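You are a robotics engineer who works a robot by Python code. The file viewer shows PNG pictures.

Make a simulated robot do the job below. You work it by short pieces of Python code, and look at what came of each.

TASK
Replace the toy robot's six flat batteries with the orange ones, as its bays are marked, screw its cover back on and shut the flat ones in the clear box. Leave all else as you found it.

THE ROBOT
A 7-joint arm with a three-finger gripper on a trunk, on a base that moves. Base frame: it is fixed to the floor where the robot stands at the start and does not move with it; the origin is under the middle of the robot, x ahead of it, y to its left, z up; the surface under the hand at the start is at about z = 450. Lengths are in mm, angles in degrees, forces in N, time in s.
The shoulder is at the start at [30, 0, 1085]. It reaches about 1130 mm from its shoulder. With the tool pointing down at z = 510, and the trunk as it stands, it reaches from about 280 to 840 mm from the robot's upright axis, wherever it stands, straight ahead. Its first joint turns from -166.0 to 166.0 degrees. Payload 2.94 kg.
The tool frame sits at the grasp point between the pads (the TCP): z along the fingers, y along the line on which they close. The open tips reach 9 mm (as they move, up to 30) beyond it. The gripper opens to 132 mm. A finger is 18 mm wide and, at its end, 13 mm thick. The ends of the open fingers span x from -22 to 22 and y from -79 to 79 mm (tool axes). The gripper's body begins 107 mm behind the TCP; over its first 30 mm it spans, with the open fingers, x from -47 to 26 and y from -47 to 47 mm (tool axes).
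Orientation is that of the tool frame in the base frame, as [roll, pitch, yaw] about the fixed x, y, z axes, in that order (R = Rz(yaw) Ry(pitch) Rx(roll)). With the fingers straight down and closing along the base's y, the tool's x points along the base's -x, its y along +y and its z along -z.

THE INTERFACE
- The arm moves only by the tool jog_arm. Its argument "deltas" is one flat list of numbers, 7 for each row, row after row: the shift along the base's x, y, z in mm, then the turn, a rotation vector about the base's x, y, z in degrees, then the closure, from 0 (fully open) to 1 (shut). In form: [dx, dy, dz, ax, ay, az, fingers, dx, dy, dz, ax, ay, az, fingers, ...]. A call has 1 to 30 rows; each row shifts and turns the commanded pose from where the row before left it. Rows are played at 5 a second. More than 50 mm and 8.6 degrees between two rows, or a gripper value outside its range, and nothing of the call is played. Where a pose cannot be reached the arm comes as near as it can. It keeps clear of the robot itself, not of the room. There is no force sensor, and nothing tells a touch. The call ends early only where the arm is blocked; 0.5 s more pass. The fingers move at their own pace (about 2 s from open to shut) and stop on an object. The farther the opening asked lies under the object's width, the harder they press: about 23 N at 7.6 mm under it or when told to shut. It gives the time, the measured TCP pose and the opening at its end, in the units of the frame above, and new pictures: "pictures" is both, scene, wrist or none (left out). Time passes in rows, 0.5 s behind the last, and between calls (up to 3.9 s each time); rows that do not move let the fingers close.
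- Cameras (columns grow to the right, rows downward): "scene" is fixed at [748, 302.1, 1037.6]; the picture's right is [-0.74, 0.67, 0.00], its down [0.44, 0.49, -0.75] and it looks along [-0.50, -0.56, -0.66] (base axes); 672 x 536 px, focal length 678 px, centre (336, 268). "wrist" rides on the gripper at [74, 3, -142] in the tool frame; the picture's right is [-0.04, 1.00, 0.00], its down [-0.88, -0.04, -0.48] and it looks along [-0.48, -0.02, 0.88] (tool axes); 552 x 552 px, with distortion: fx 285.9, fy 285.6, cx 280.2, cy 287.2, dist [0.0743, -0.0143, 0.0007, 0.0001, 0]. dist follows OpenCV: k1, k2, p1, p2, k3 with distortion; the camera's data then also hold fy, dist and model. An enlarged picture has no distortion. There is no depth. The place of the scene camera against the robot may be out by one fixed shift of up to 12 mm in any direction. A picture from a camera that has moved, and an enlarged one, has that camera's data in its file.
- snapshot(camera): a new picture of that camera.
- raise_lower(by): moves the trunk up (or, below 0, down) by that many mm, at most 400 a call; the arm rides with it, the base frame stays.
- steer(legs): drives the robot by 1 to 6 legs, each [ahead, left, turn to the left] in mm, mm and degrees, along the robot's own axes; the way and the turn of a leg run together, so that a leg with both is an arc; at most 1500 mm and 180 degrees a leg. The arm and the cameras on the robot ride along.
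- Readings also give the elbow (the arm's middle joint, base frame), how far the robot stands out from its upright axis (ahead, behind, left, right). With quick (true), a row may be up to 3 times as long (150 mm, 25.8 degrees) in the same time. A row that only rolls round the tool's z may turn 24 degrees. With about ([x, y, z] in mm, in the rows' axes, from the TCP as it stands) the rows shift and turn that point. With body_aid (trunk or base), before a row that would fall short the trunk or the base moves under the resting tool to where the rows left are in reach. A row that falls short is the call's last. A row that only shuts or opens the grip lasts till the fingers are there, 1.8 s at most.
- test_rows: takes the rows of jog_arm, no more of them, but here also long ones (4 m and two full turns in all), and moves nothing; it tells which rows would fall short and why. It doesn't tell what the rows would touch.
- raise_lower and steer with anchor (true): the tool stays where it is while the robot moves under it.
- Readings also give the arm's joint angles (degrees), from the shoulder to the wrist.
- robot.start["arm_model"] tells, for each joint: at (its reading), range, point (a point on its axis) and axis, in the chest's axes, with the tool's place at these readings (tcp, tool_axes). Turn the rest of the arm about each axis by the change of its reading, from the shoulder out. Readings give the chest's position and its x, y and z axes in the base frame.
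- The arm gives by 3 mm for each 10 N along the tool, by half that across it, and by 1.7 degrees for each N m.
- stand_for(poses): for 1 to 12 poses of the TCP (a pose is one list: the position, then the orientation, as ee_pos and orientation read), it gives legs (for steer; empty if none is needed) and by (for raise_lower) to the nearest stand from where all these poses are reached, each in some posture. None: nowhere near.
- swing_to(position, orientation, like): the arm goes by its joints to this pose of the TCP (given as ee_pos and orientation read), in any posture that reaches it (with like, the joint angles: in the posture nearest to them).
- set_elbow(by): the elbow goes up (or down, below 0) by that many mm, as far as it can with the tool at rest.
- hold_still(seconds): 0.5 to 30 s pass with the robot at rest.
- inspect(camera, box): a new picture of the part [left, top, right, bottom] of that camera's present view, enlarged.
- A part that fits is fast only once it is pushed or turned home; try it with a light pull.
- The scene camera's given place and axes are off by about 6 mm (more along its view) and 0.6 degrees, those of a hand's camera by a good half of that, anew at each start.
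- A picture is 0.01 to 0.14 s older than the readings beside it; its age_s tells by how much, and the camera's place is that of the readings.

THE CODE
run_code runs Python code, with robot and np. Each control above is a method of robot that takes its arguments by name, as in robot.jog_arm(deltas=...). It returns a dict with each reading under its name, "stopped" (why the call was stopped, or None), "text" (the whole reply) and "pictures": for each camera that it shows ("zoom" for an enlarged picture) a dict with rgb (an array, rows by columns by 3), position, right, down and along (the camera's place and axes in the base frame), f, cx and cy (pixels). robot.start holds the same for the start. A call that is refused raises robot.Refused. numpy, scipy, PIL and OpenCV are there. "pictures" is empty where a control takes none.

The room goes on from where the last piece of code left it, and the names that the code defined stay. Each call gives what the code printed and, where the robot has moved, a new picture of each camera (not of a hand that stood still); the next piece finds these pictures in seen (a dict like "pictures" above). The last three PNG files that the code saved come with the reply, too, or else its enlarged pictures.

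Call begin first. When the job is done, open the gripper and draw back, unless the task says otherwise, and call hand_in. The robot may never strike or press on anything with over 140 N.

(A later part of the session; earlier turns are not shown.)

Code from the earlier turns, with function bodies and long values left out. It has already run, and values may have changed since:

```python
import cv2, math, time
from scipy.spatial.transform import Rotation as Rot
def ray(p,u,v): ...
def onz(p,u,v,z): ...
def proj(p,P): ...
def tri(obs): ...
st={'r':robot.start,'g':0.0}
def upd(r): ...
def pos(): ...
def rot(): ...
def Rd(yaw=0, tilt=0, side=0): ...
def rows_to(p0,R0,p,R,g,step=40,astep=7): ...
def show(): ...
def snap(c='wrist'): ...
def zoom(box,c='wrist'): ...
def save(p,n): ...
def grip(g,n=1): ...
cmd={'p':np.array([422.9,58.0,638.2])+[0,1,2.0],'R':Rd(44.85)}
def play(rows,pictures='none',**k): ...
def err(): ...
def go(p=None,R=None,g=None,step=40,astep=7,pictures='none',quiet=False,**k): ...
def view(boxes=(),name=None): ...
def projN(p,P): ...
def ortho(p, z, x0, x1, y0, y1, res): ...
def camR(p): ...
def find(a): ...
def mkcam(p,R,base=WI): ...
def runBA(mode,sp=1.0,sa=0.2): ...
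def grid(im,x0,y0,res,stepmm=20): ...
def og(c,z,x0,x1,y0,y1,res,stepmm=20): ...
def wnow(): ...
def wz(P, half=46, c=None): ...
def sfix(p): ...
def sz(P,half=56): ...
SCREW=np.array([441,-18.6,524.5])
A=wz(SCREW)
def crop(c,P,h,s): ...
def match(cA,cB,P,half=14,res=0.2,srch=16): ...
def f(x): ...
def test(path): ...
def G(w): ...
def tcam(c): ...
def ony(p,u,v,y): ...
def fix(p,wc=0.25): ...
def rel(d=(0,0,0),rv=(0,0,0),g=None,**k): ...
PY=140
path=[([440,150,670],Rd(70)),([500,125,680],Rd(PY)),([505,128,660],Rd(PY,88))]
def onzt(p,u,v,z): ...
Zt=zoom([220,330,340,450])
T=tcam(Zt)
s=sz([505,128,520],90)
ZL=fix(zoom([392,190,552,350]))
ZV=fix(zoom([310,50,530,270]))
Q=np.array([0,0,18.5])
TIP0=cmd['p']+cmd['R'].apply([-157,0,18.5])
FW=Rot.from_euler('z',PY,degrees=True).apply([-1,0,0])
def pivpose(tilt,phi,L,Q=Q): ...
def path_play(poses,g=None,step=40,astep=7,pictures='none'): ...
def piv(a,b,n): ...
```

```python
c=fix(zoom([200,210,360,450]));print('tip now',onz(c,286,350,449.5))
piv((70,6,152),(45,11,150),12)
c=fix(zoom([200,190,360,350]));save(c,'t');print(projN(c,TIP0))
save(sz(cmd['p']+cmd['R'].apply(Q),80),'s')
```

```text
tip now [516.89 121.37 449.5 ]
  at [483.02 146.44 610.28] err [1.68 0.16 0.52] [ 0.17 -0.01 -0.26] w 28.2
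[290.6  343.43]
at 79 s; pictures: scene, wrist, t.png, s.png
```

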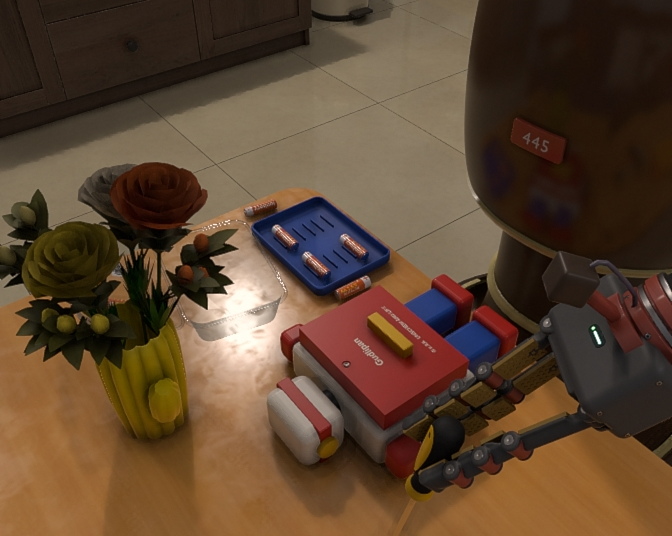

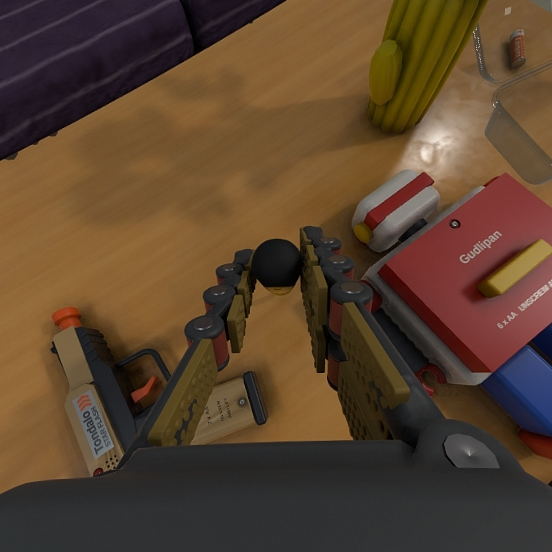

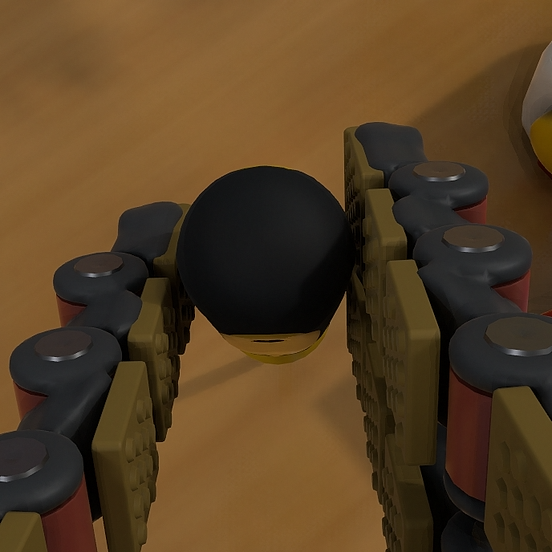

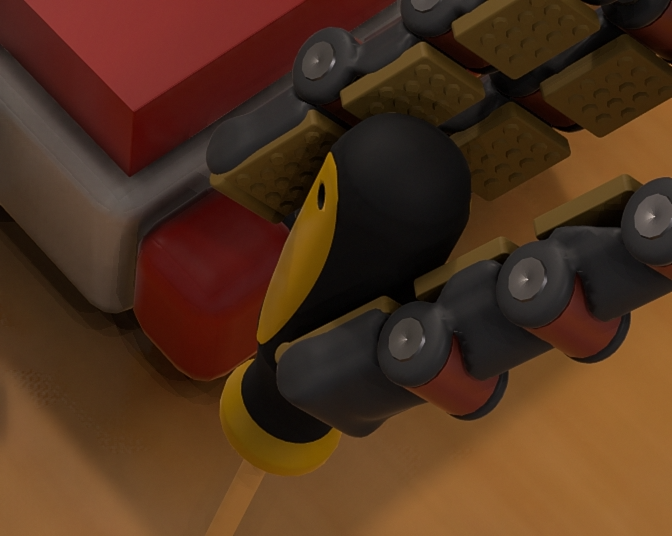

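```python
TIPr=np.array([516.9,121.4,449.5])
def butt(c,u,v,rpx,r=14.0):
    o,d=ray(tcam(c),u,v);cosoff=d@tcam(c)['along']
    return o+d*r/np.sin(np.arctan(rpx/c['f']*cosoff))
b=butt(c,265.5,254,88);t=c['tR'].inv().apply(TIPr-c['tp']);print(b,t,np.linalg.norm(b-t),np.degrees(np.arctan2(-(t-b)[0],(t-b)[2])))
print('x=0 at z',b[2]+(t-b)[2]*(0-b[0])/(t-b)[0])
s=sz(cmd['p']+cmd['R'].apply(Q),80)
X,e=tri([(c,265.5,254),(s,397,186)]);print(c['tR'].inv().apply(X-c['tp']),e)
```

```text
[ 9.51 -0.46  2.5 ] [-84.08  -1.41 143.78] 169.46426119148327 33.52204326701472
x=0 at z 16.84920422236746
[13.52  0.04 -6.12] [0.31, 0.31]
at 79 s; pictures: 139_zoom.png
```

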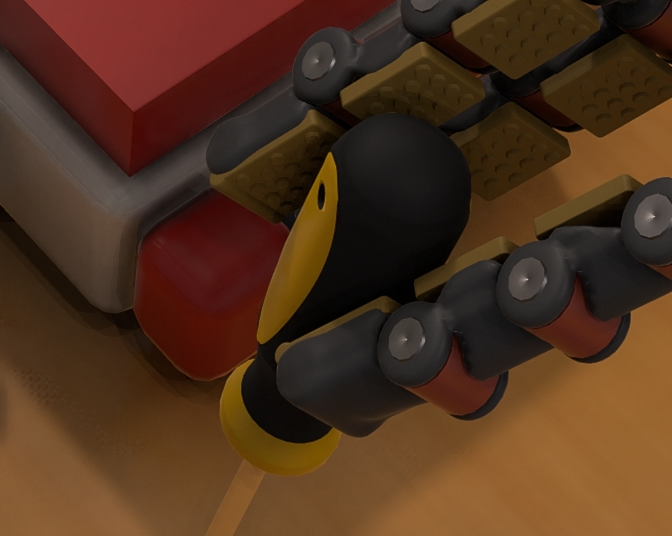

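```python
piv((45,11,150),(26,12,146.5),10)
save(zoom([215,190,345,320]),'t0')
piv((26,12,146.5),(12,12,142),10)
c=fix(zoom([215,190,345,320]));save(c,'t');print(projN(c,TIPr),c['tR'].inv().apply(TIPr-c['tp']))
s=sz(cmd['p']+cmd['R'].apply(Q),80);save(s,'s')
```

```text
at [485.42 144.43 609.88] err [1.08 2.57 1.92] [ 0.06  0.21 -0.14] w 28.2
  at [489.4  141.09 606.94] err [0.6  1.61 1.16] [ 0.26  0.31 -0.2 ] w 26.9
[271.59  83.08] [  1.75  -0.81 162.75]
at 84 s; pictures: scene, wrist, t0.png, t.png, s.png
```

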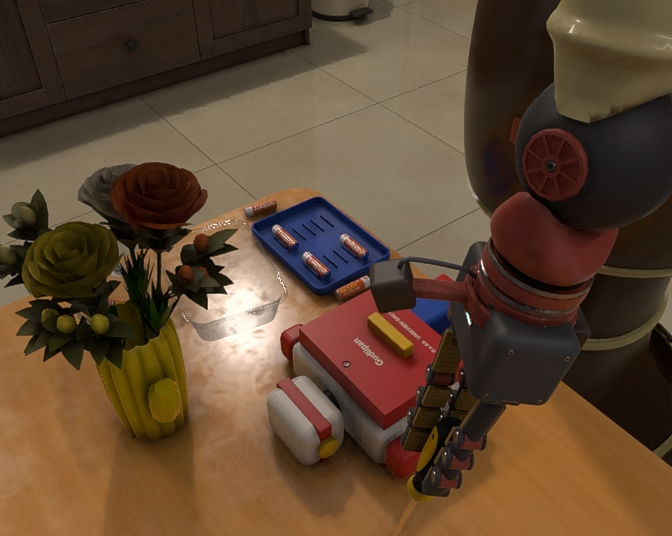

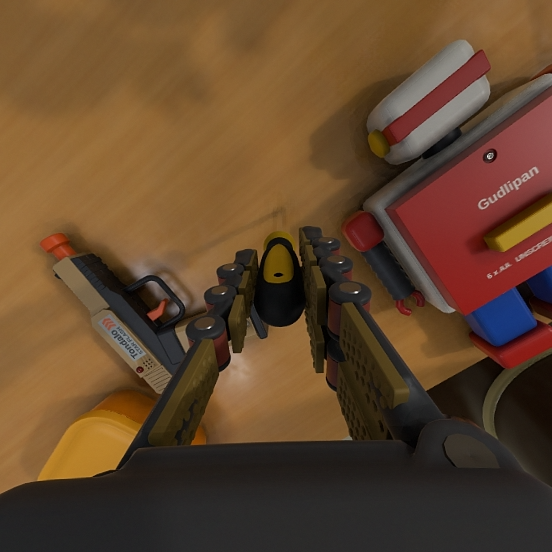

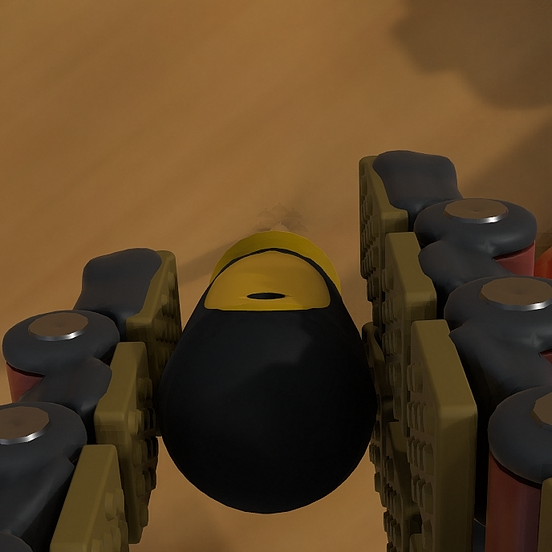

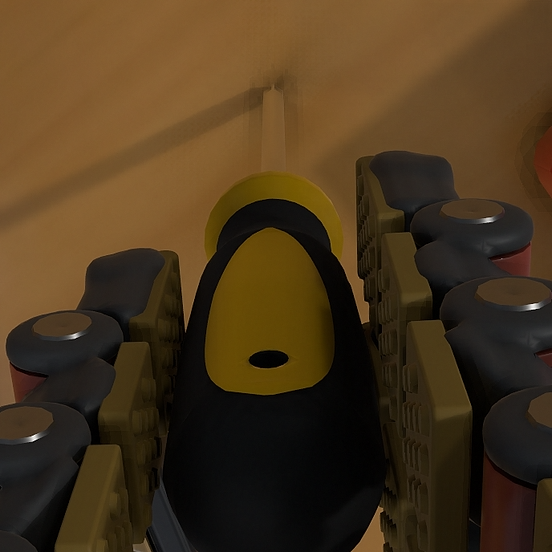

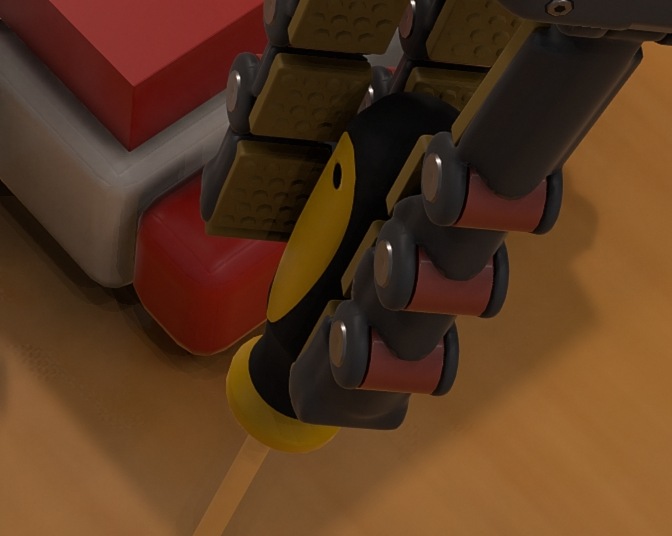

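```python
print(grip(1.0,4))
rel([0,0,30],step=10);go([480,110,730],Rd(PY));go([441,-19,712],Rd(PY));show();robot.hold_still(seconds=0.5)
c=fix(zoom([232,165,324,257]));save(c,'t')
s=sz([441,-19,540]);save(s,'s')
print(projN(c,SCREW),projN(c,c['tp']+c['tR'].apply([0,0,163])),projN(s,SCREW),projN(s,c['tp']+c['tR'].apply([0,0,163])))
```

```text
26.4
  at [489.4  141.09 636.94] err [-0.6   0.51  1.66] [ 0.18  0.37 -0.12] w 26.4
  at [480. 110. 730.] err [0.3 0.9 0.4] [-0.29  0.12 -0.1 ] w 26.4
  at [441. -19. 712.] err [0.2 1.1 0.5] [-0.29  0.12 -0.1 ] w 26.4
t 88.7 pos [441.2, -17.9, 712.5] ori [179.7, -0.1, -40.1] w 26.4 J [2.5, 37.7, 6.4, 129.7, -2.0, 6.2, -140.4]
[286.57 243.58] [286.79 275.61] [338.98 331.85] [339.66 228.4 ]
at 89 s; pictures: scene, wrist, t.png, s.png
```

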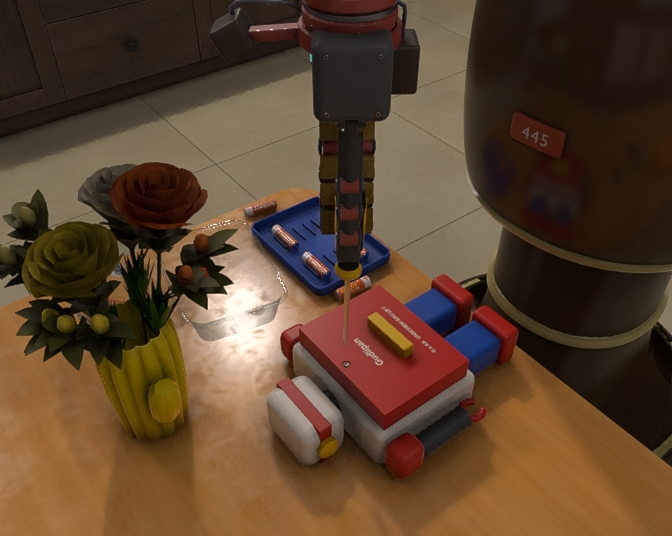

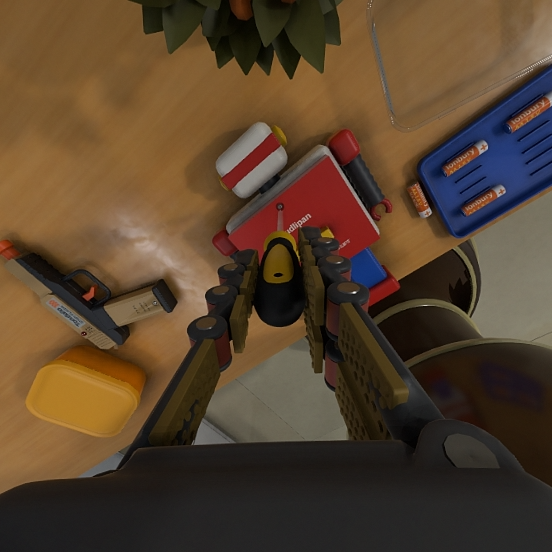

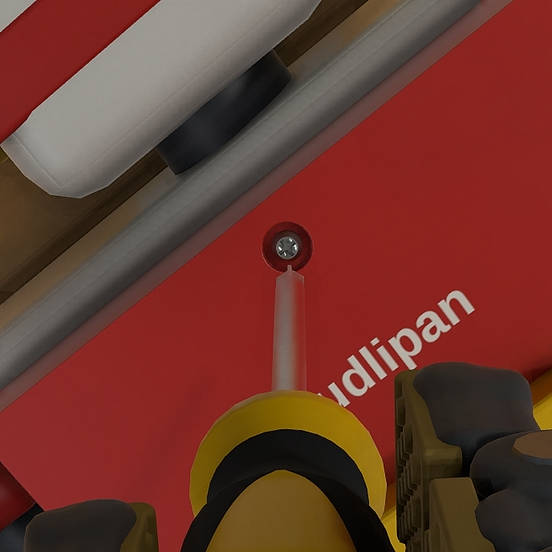

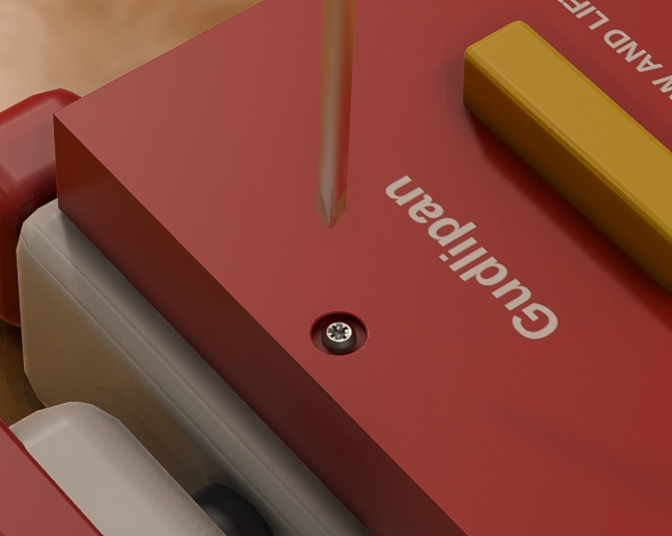

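```python
Xs,e=tri([(c,287,247),(s,338.5,331)]);print('screw',Xs,e)
Xt,e=tri([(c,289,264),(s,331,228)]);print('tip',Xt,e,c['tR'].inv().apply(Xt-c['tp']))
cA=lambda u,v:onz(A,*(projN(A,SCREW)+(np.array([u,v])-245)/3.5),524)
for a,b in [((205,218),(326,221)),((266,151),(263,289))]:
    d=cA(*b)-cA(*a);print('cross dir',np.degrees(np.arctan2(d[1],d[0])),np.linalg.norm(d))
def yawto(y0,y1,p=None,stepdeg=20,tip=None):
    n=int(np.ceil(abs(y1-y0)/stepdeg));r=play([[0,0,0,0,0,(y1-y0)/n,st['g']]]*n);print('  yaw',y1,err(),r['joint angles'],r['grip_width']);return r
go([441,-19,700],Rd(PY))
ims=[];y=PY;log=[]
for y1 in (90,0,-90,-160):
    yawto(y,y1);y=y1
    s=sz([441,-19,530]);c=fix(zoom([232,165,324,257]));log.append((s,c))
    ims.append(np.vstack([crop(s,[441,-19,531],70,3),crop(c,c['tp']+c['tR'].apply([0,0,167]),42,5)]))
save(np.hstack(ims),'t')
```

```text
screw [440.83 -18.44 524.88] [0.33, 0.33]
tip [442.06 -20.18 550.13] [0.24, 0.24] [  1.64   0.52 163.56]
cross dir 175.99901813024857 3.587300679098377
cross dir 85.0681540250652 3.589716489711369
  at [441. -19. 700.] err [0.9 1.5 0.3] [-0.29  0.12 -0.1 ] w 26.4
  yaw 90 (array([1.1, 1.4, 0.1]), array([-0.1,  0.2, -0.1])) [2.6, 38.2, 8.8, 127.8, -0.2, 5.1, -92.3] 26.4
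  yaw 0 (array([1.9, 1.3, 1.2]), array([ 0.1, -0. ,  0. ])) [2.6, 38.1, 8.9, 127.8, 0.0, 5.0, -2.7] 26.4
  yaw -90 (array([2.1, 1.6, 0.7]), array([ 0. ,  0.2, -0.3])) [2.5, 39.4, 8.0, 127.9, -1.2, 4.5, 89.1] 26.4
  yaw -160 (array([1.1, 1.6, 1.7]), array([-0.29,  0.21, -0.2 ])) [2.5, 37.4, 11.5, 126.0, -1.1, 5.0, 158.7] 26.4
at 95 s; pictures: scene, wrist, t.png
```

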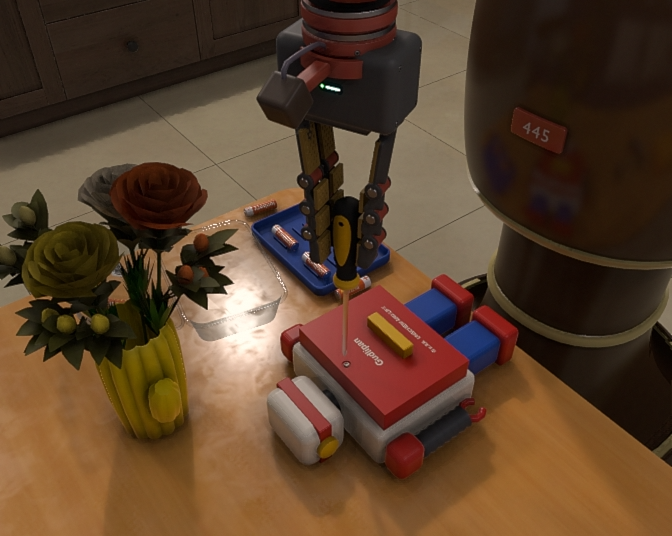

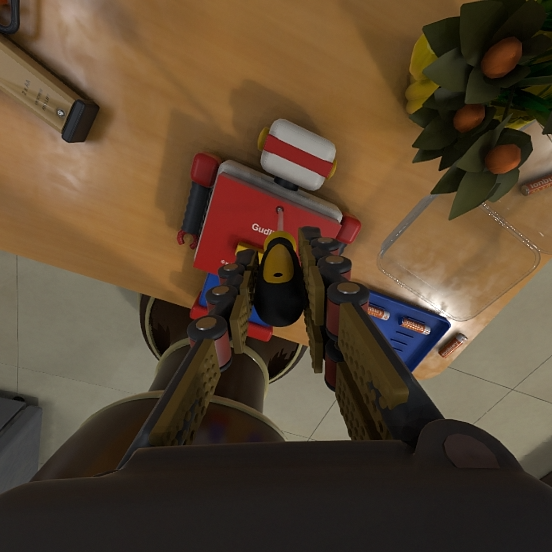

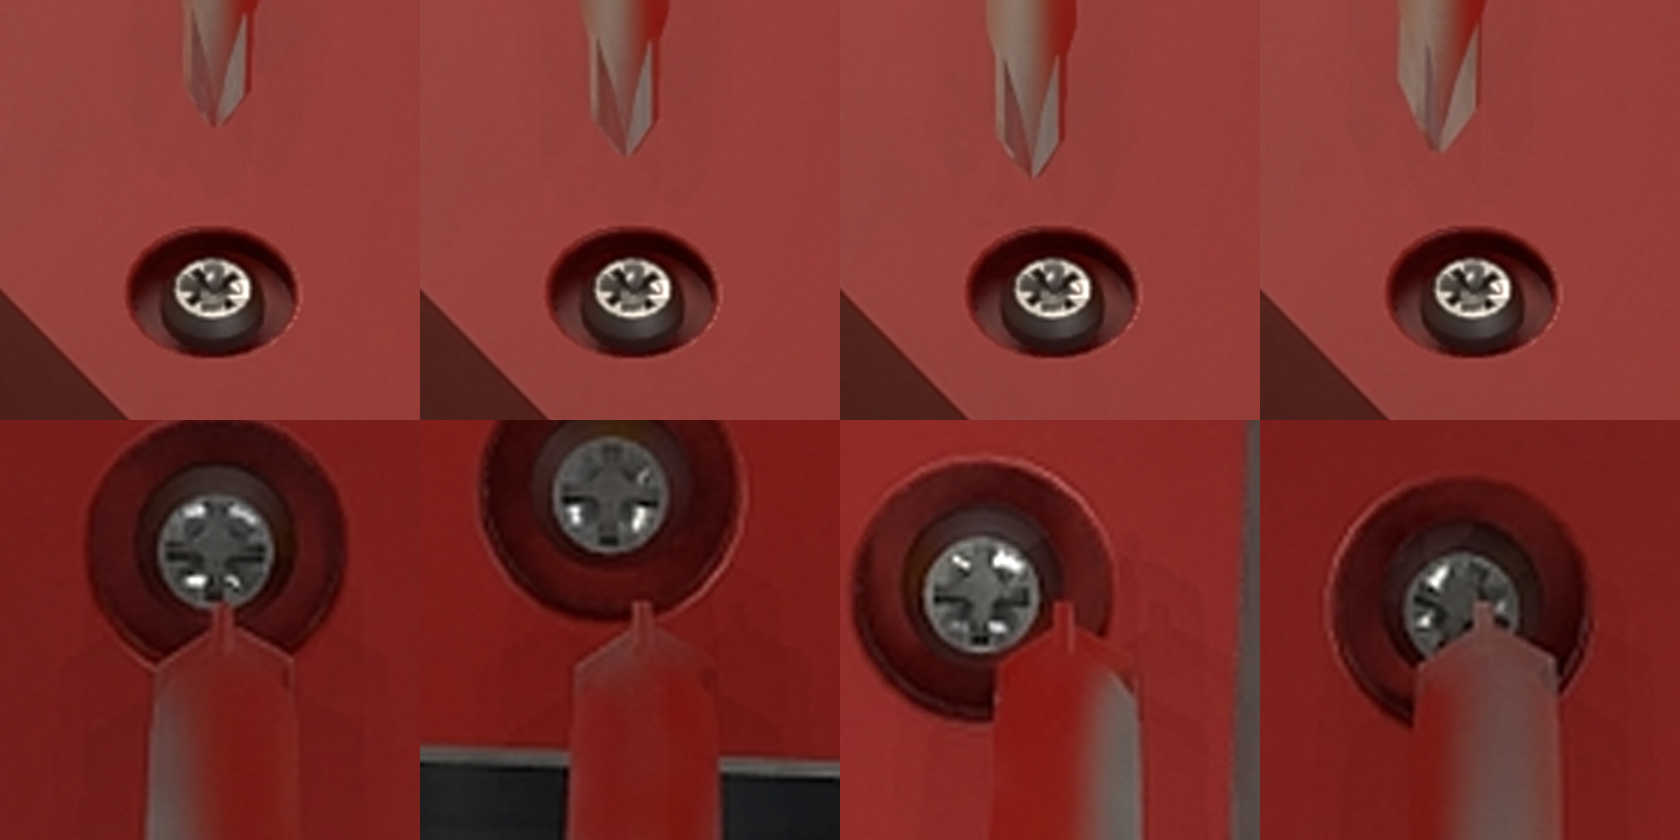

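```python
TIP=np.array([0.1,0.5,163.5]);SCREW=np.array([440.8,-18.5,524.7])
def findhead(c,P=None):
    P=SCREW if P is None else P
    u,v=projN(c,P);im=c['rgb'].astype(float);sat=(im.max(2)-im.min(2))/(im.max(2)+5)
    yy,xx=np.mgrid[:im.shape[0],:im.shape[1]]
    m=((im[...,0]<im[...,1]*1.22+4)&(im[...,1]>28)&(np.hypot(xx-u,yy-v)<32)).astype(np.uint8)
    m=cv2.morphologyEx(m,cv2.MORPH_CLOSE,np.ones((5,5),np.uint8));m=cv2.morphologyEx(m,cv2.MORPH_OPEN,np.ones((5,5),np.uint8))
    cs=cv2.findContours(m,cv2.RETR_EXTERNAL,cv2.CHAIN_APPROX_NONE)[0];k=max(cs,key=cv2.contourArea)
    (x,y),r=cv2.minEnclosingCircle(k);return x,y,r
def offs():
    c=fix(zoom([232,165,324,257]));u,v,r=findhead(c)
    X=onz(c,u,v,SCREW[2]);t=c['tp']+c['tR'].apply(TIP)
    print('   head',round(u,1),round(v,1),round(r,1),X,'screw-tip',X-t);return X-t,c
def both(name='t'):
    s=sz([441,-19,530]);c=fix(zoom([232,165,324,257]))
    im=np.hstack([crop(s,SCREW+[0,0,3],70,3),crop(c,SCREW,42,5)])
    if name: save(im,name)
    return im
yawto(-160,-94.5);rel([-2.5,-1,6],step=10)
d,c=offs();rel([d[0],d[1],0]);d,c=offs();i1=both(None)
rel([d[0]*0.7,d[1]*0.7,d[2]+2.0],step=5);i2=both(None);save(np.vstack([i1,i2]),'t')
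```

```text
yaw -94.5 (array([ 1.6,  1.2, -0.6]), array([-0.41, -0.07, -0.3 ])) [2.5, 37.8, 11.0, 126.5, -3.1, 4.4, 95.5] 26.4
  at [438.5 -20.  706. ] err [ 0.7  1.9 -0.1] [-0.42 -0.17 -0.4 ] w 26.4
   head 288.0 250.2 11.6 [439.95 -19.63 524.7 ] screw-tip [ -0.33   0.1  -18.09]
  at [438.17 -19.9  706.  ] err [1.03 1.6  0.4 ] [-0.42 -0.17 -0.4 ] w 26.4
   head 287.0 248.3 11.6 [439.78 -19.54 524.7 ] screw-tip [ -0.46   0.39 -18.47]
  at [437.85 -19.63 689.53] err [1.65 1.63 1.27] [-0.42 -0.17 -0.4 ] w 26.4
at 99 s; pictures: scene, wrist, t.png
```

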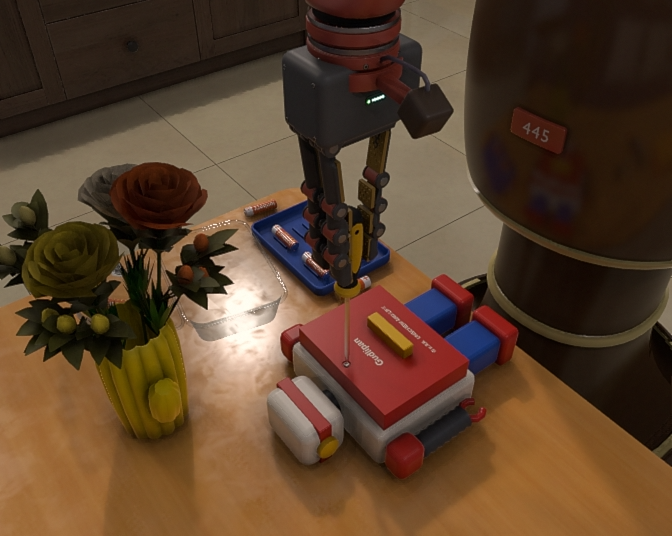

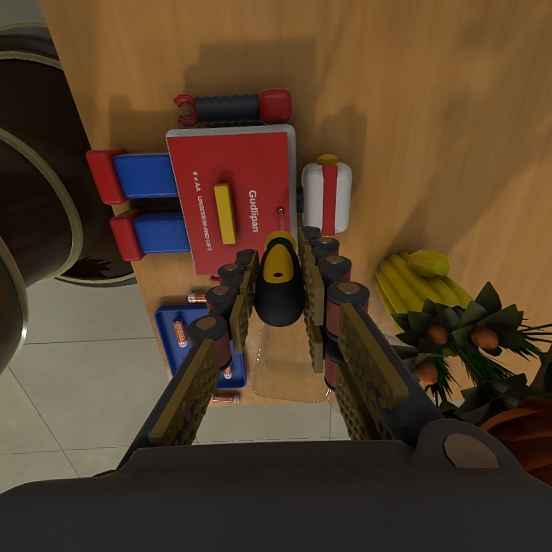

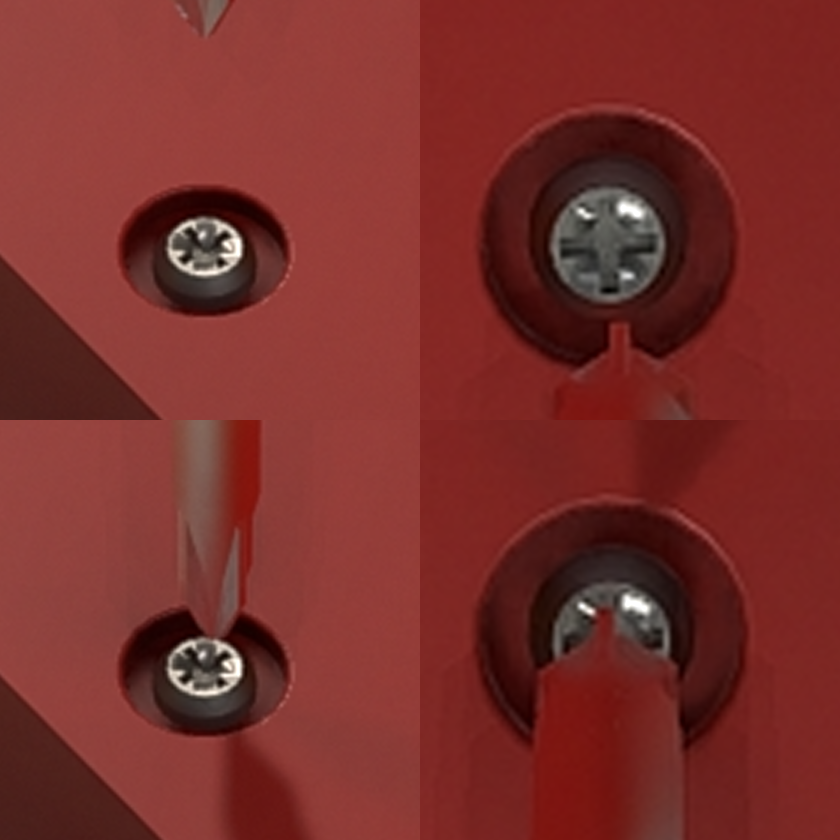

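```python
rel([0.3,0,-3.5],step=1.5);i1=both(None)
rel([0,0,-2.5],step=1);i2=both(None);save(np.vstack([i1,i2]),'t')
```

```text
at [438.15 -19.63 686.03] err [1.45 1.83 0.17] [-0.41 -0.07 -0.4 ] w 26.4
  at [438.15 -19.63 683.53] err [2.65 1.33 2.37] [-0.4   0.03 -0.4 ] w 26.4
at 101 s; pictures: scene, wrist, t.png
```

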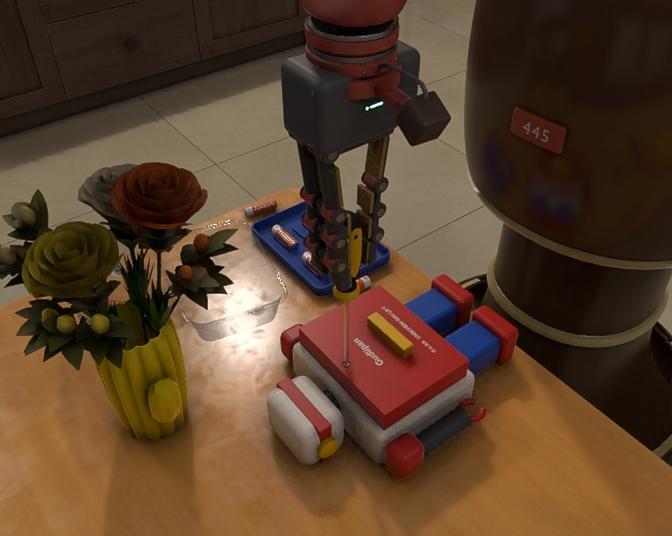

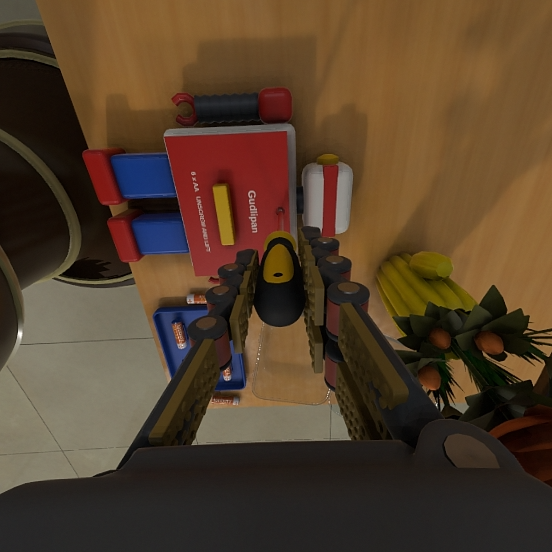

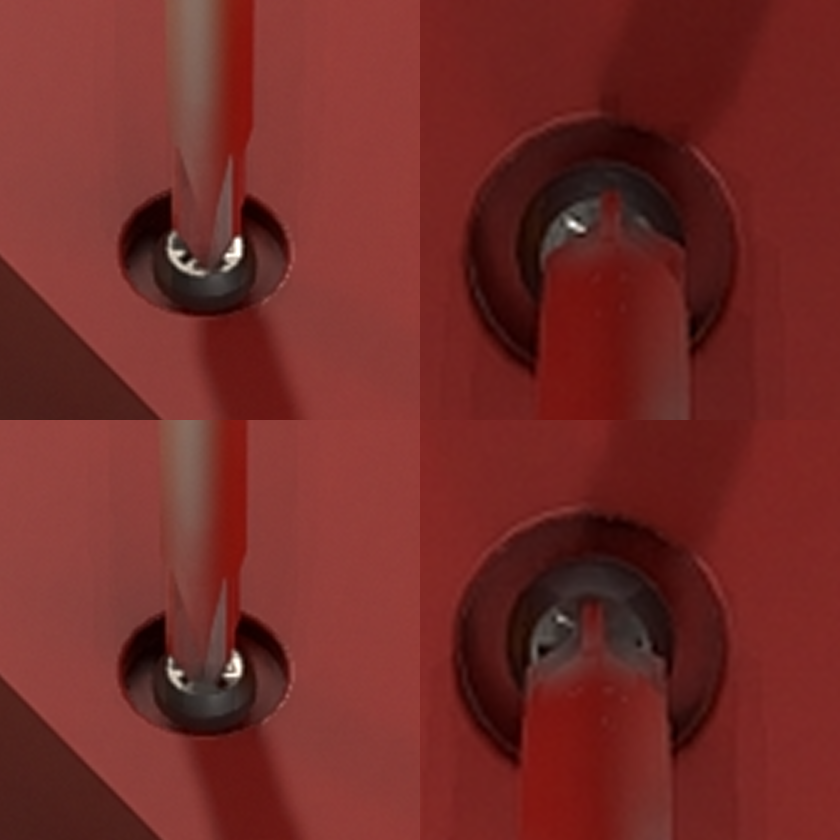

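```python
rel([0,0,-0.7],step=1)
ims=[];y=-94.5
for y1 in (-64.5,-30,40):
    yawto(y,y1,stepdeg=8);y=y1;ims.append(both(None))
save(np.vstack(ims),'t')
```

```text
at [438.15 -19.63 682.83] err [2.25 1.43 3.07] [-0.42 -0.17 -0.4 ] w 26.4
  yaw -64.5 (array([2.95, 1.13, 3.07]), array([-0.22,  0.  , -0.1 ])) [2.6, 41.9, 7.5, 128.0, -3.8, 2.3, 65.8] 26.4
  yaw -30 (array([2.75, 0.93, 3.07]), array([-0.2 , -0.35, -0.1 ])) [2.6, 43.5, 4.5, 129.8, -5.9, 1.6, 33.4] 26.4
  yaw 40 (array([2.55, 1.03, 3.07]), array([ 0.05, -0.22, -0.1 ])) [2.7, 45.3, -0.2, 132.5, 0.8, 1.8, -43.4] 26.4
at 106 s; pictures: scene, wrist, t.png
```

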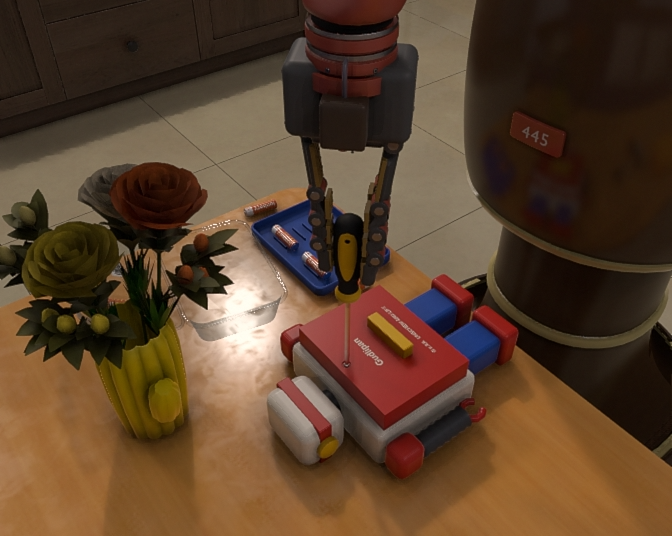

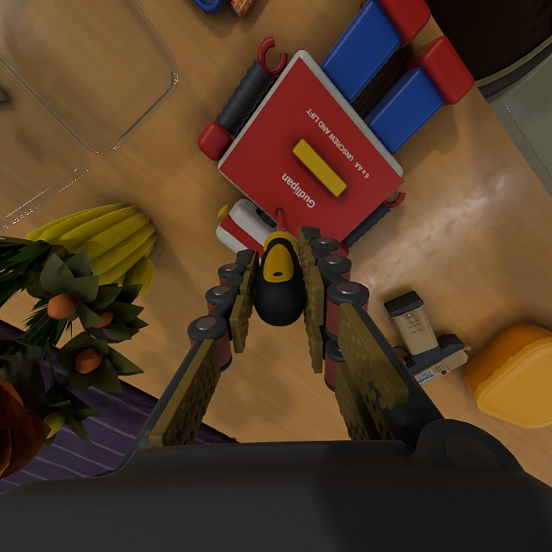

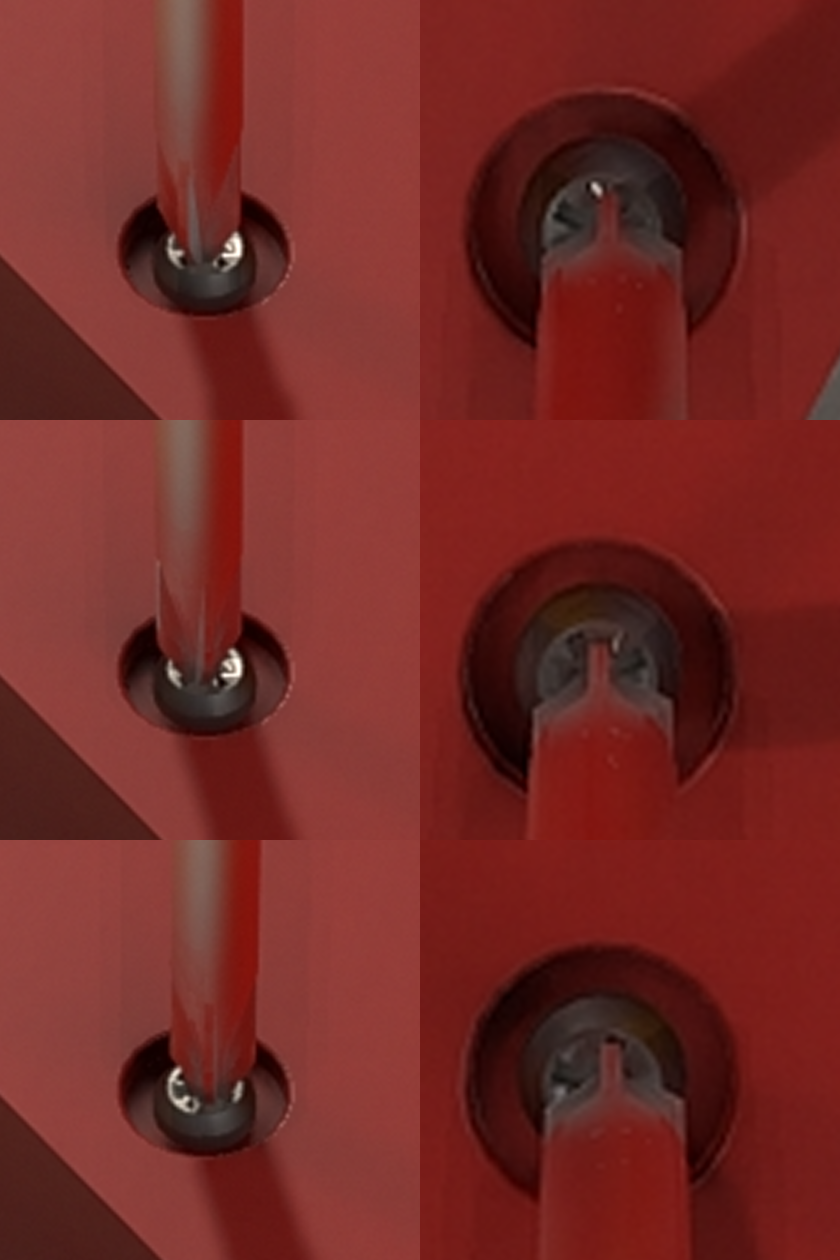

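```python
ims=[];y=40
def big():
    s=sz([441,-19,530]);c=fix(zoom([232,165,324,257]))
    return np.hstack([crop(s,SCREW+[0,0,1],35,6),crop(c,SCREW,30,7)])
for y1 in (62.5,85.5,108):
    yawto(y,y1,stepdeg=8);y=y1;ims.append(big())
save(np.vstack(ims),'t')
```

```text
yaw 62.5 (array([3.05, 1.33, 3.07]), array([-0.05, -0.09,  0.  ])) [2.7, 44.5, 1.5, 131.5, 0.0, 2.2, -65.1] 26.4
  yaw 85.5 (array([2.15, 1.23, 2.57]), array([ 0.1 , -0.01, -0.2 ])) [2.7, 44.0, 2.5, 130.9, 2.6, 2.5, -90.5] 26.4
  yaw 108 (array([1.85, 1.13, 2.57]), array([ 0.03, -0.1 , -0.1 ])) [2.8, 43.1, 4.0, 130.1, 3.6, 2.4, -114.3] 26.4
at 109 s; pictures: scene, wrist, t.png
```

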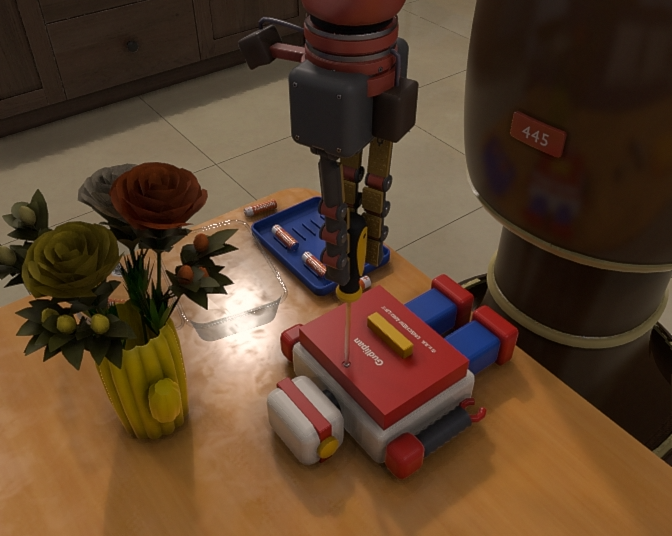

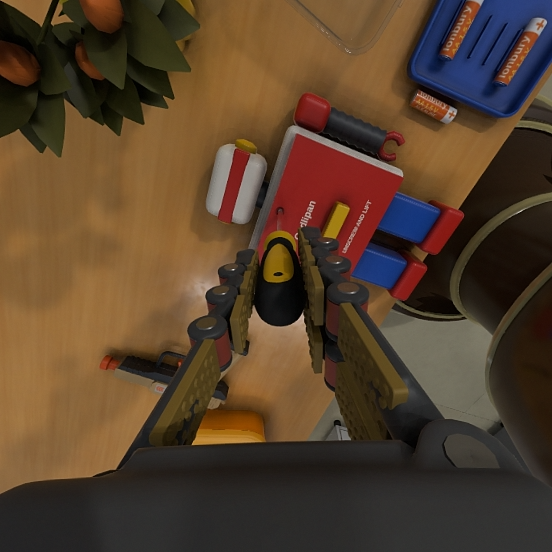

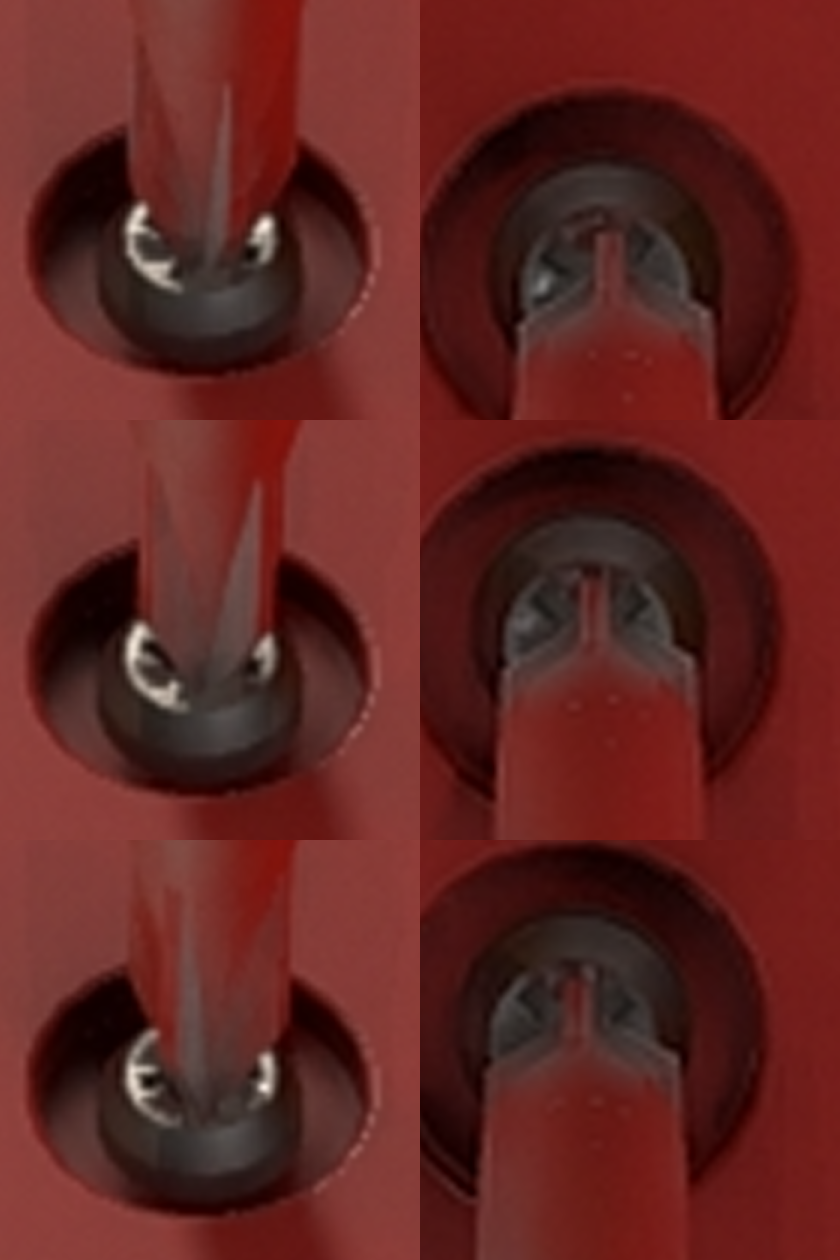

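```python
ref0=crop(log[0][0],SCREW+[0,0,1],35,6)
yawto(108,165,stepdeg=10);i1=big()
ZS=cmd['p'].copy();print(ZS)
rel([0,0,22],step=6);i2=big();d,c=offs()
save(np.vstack([i1,i2,np.hstack([ref0,ref0])]),'t')
```

```text
yaw 165 (array([1.65, 1.23, 2.57]), array([-0.04,  0.22, -0.1 ])) [2.7, 43.6, 3.1, 130.4, 0.4, 2.8, -168.0] 25.9
[438.15 -19.63 682.83]
  at [438.15 -19.63 704.83] err [1.95 0.33 0.97] [-0.17  0.15 -0.2 ] w 25.9
   head 286.5 247.5 11.5 [440.06 -18.9  524.7 ] screw-tip [  0.74   0.34 -18.16]
at 112 s; pictures: scene, wrist, t.png
```

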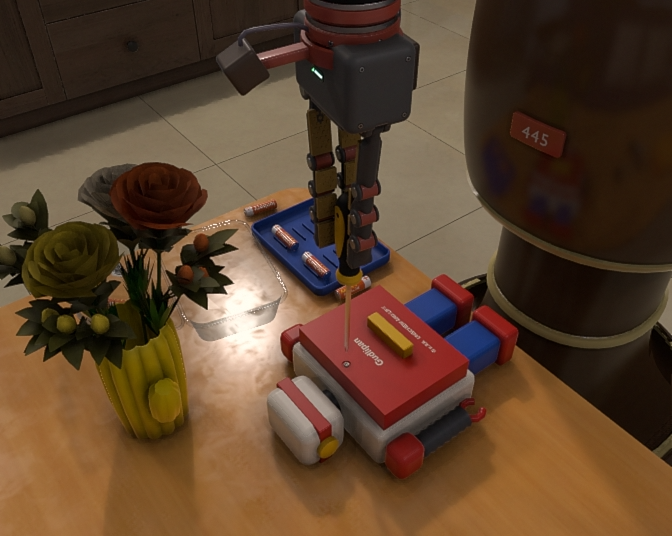

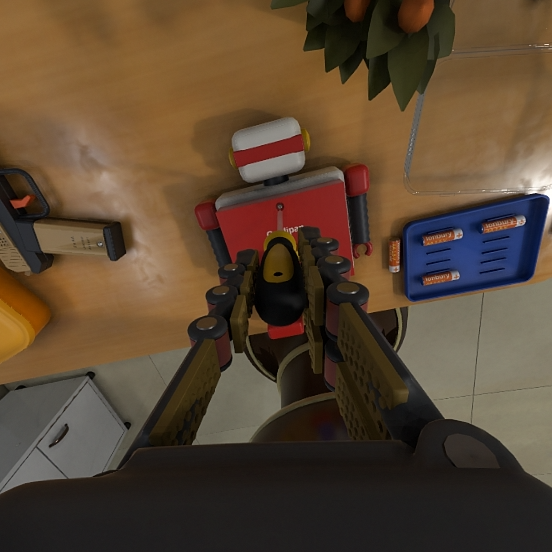

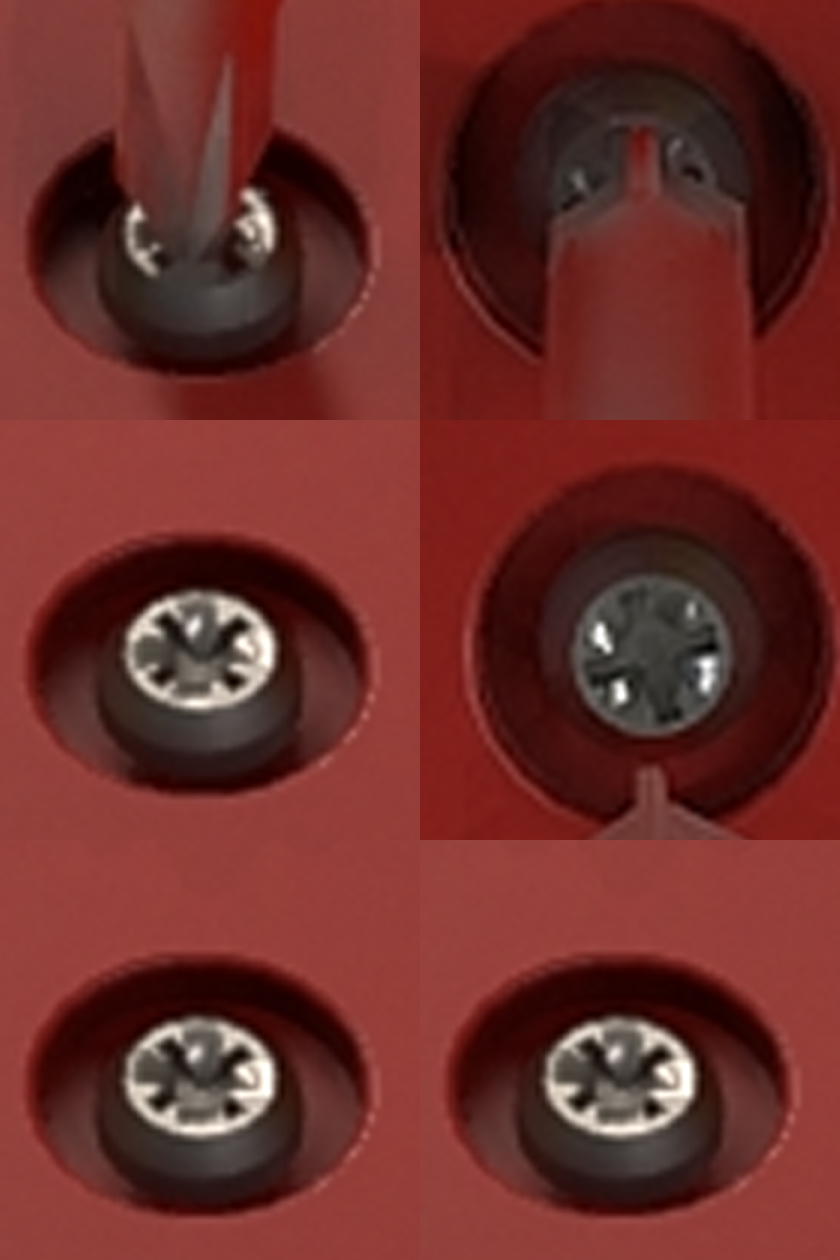

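```python
def seat(press):
    d,c=offs()
    if np.hypot(d[0],d[1])>0.5:
        rel([d[0],d[1],0],quiet=True);d,c=offs()
    rel([d[0]*0.8,d[1]*0.8,0],quiet=True)
    go([cmd['p'][0],cmd['p'][1],690],step=6,quiet=True);go([cmd['p'][0],cmd['p'][1],685.3-press],step=2)
def small():
    s=sz([441,-19,530]);c=fix(zoom([232,165,324,257]))
    u,v=289,268;M=np.array([[5,0,140-u*5],[0,5,140-v*5]],float)
    return np.vstack([crop(s,SCREW+[0,0,1],35,4),cv2.convertScaleAbs(cv2.warpAffine(c['rgb'],M,(280,280),flags=cv2.INTER_CUBIC),alpha=1.6)])
yawto(165,-165);seat(5.0)
ims=[small()];y=-165
for y1 in (-135,-105,-75,-45,-15):
    yawto(y,y1,stepdeg=8);y=y1;ims.append(small())
save(np.hstack(ims),'t')
```

```text
yaw -165 (array([1.55, 1.43, 0.37]), array([-0.39,  0.31,  0.  ])) [2.3, 37.6, 9.8, 127.7, -4.0, 5.0, 166.5] 25.9
   head 286.5 241.7 11.6 [439.67 -19.25 524.7 ] screw-tip [  1.5    0.85 -17.88]
   head 289.6 247.3 11.6 [439.78 -19.25 524.7 ] screw-tip [  0.67   0.09 -17.73]
  at [440.19 -18.7  680.3 ] err [1.81 1.   7.4 ] [-0.08  0.29 -0.  ] w 25.9
  yaw -135 (array([1.71, 1.4 , 7.2 ]), array([-0.21,  0.21,  0.1 ])) [2.3, 41.6, 7.9, 127.3, -3.6, 3.2, 136.2] 25.9
  yaw -105 (array([1.01, 2.5 , 4.3 ]), array([-0.29,  0.08, -0.4 ])) [2.2, 42.7, 6.0, 128.6, -7.2, 2.5, 110.4] 25.5
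  yaw -75 (array([1.61, 1.4 , 5.8 ]), array([-0.34,  0.12, -0.4 ])) [2.3, 45.6, 0.6, 131.3, -7.5, 2.5, 80.4] 25.5
  yaw -45 (array([2.91, 0.7 , 5.9 ]), array([-0.28,  0.14, -0.1 ])) [2.4, 47.7, -3.3, 133.3, -6.4, 2.3, 49.1] 25.5
  yaw -15 (array([3.31, 0.7 , 5.9 ]), array([-0.22, -0.04, -0.  ])) [2.5, 48.7, -5.1, 134.3, -6.6, 1.9, 19.2] 25.5
at 126 s; pictures: scene, wrist, t.png
```

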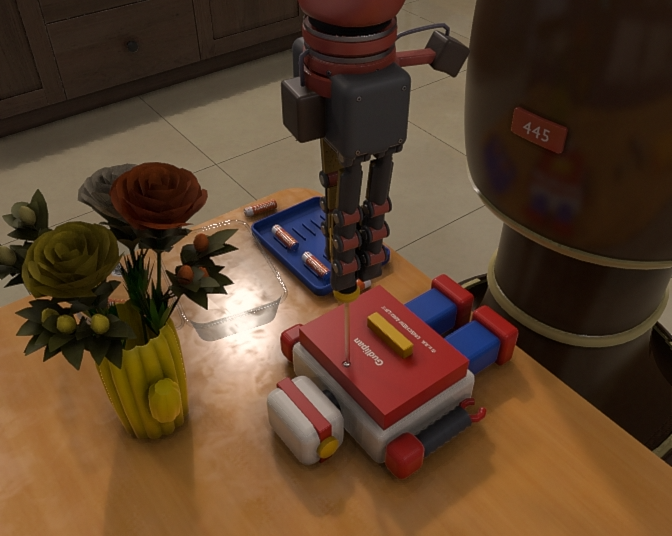

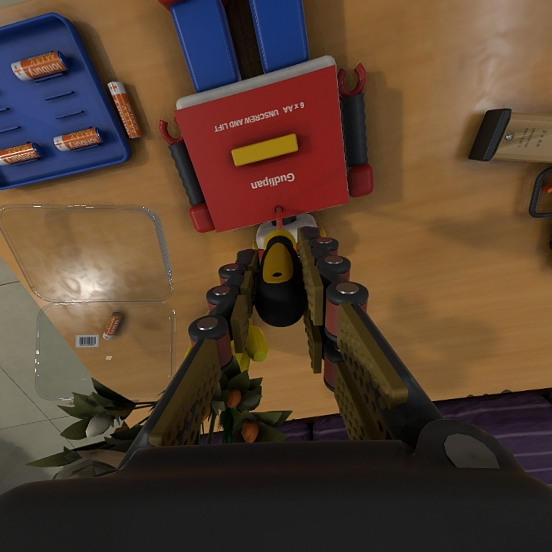

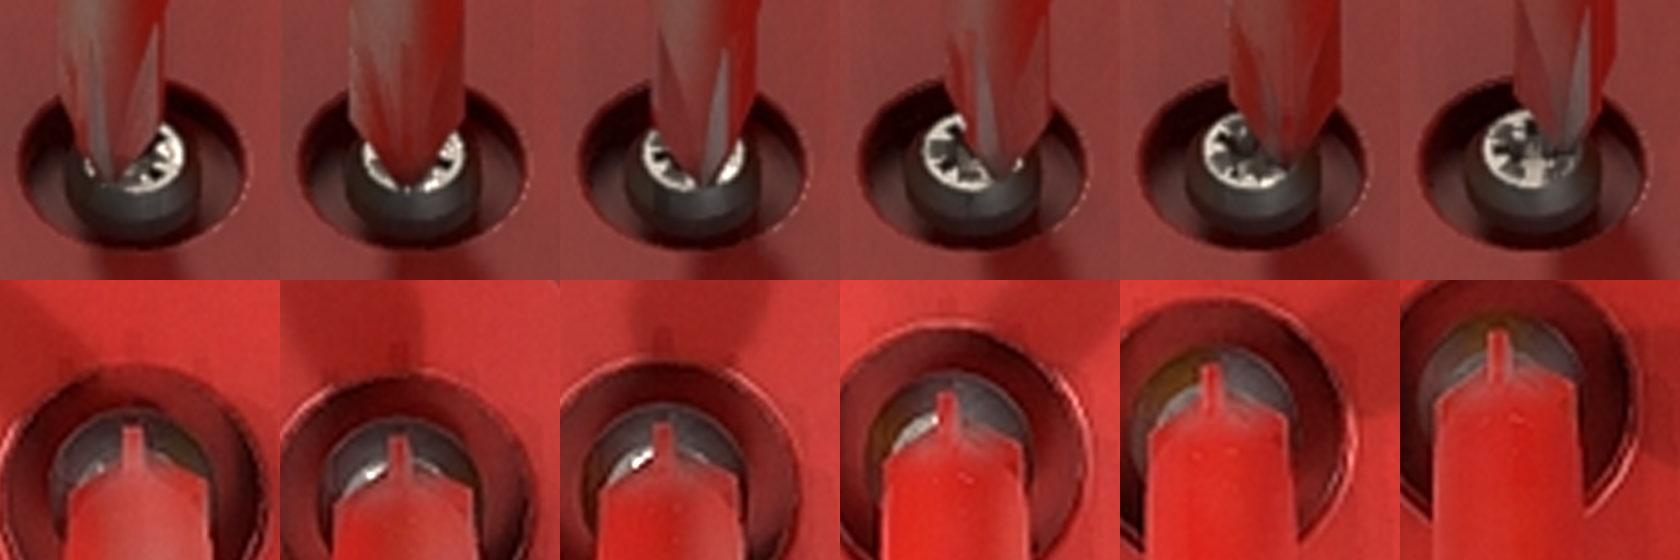

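```python
go([cmd['p'][0],cmd['p'][1],706],step=5)
s=sz([441,-19,533]);c=fix(zoom([232,165,324,257]))
save(np.hstack([s['rgb'],c['rgb'][:536]]),'t');save(np.hstack([big(),ref0]),'t2')
print(findhead(c))
```

```text
at [440.19 -18.7  706.  ] err [1.81 0.7  0.3 ] [ 0.02 -0.32  0.  ] w 25.5
(273.6666564941406, 244.3333282470703, 11.279388427734375)
at 128 s; pictures: scene, wrist, t.png, t2.png
```

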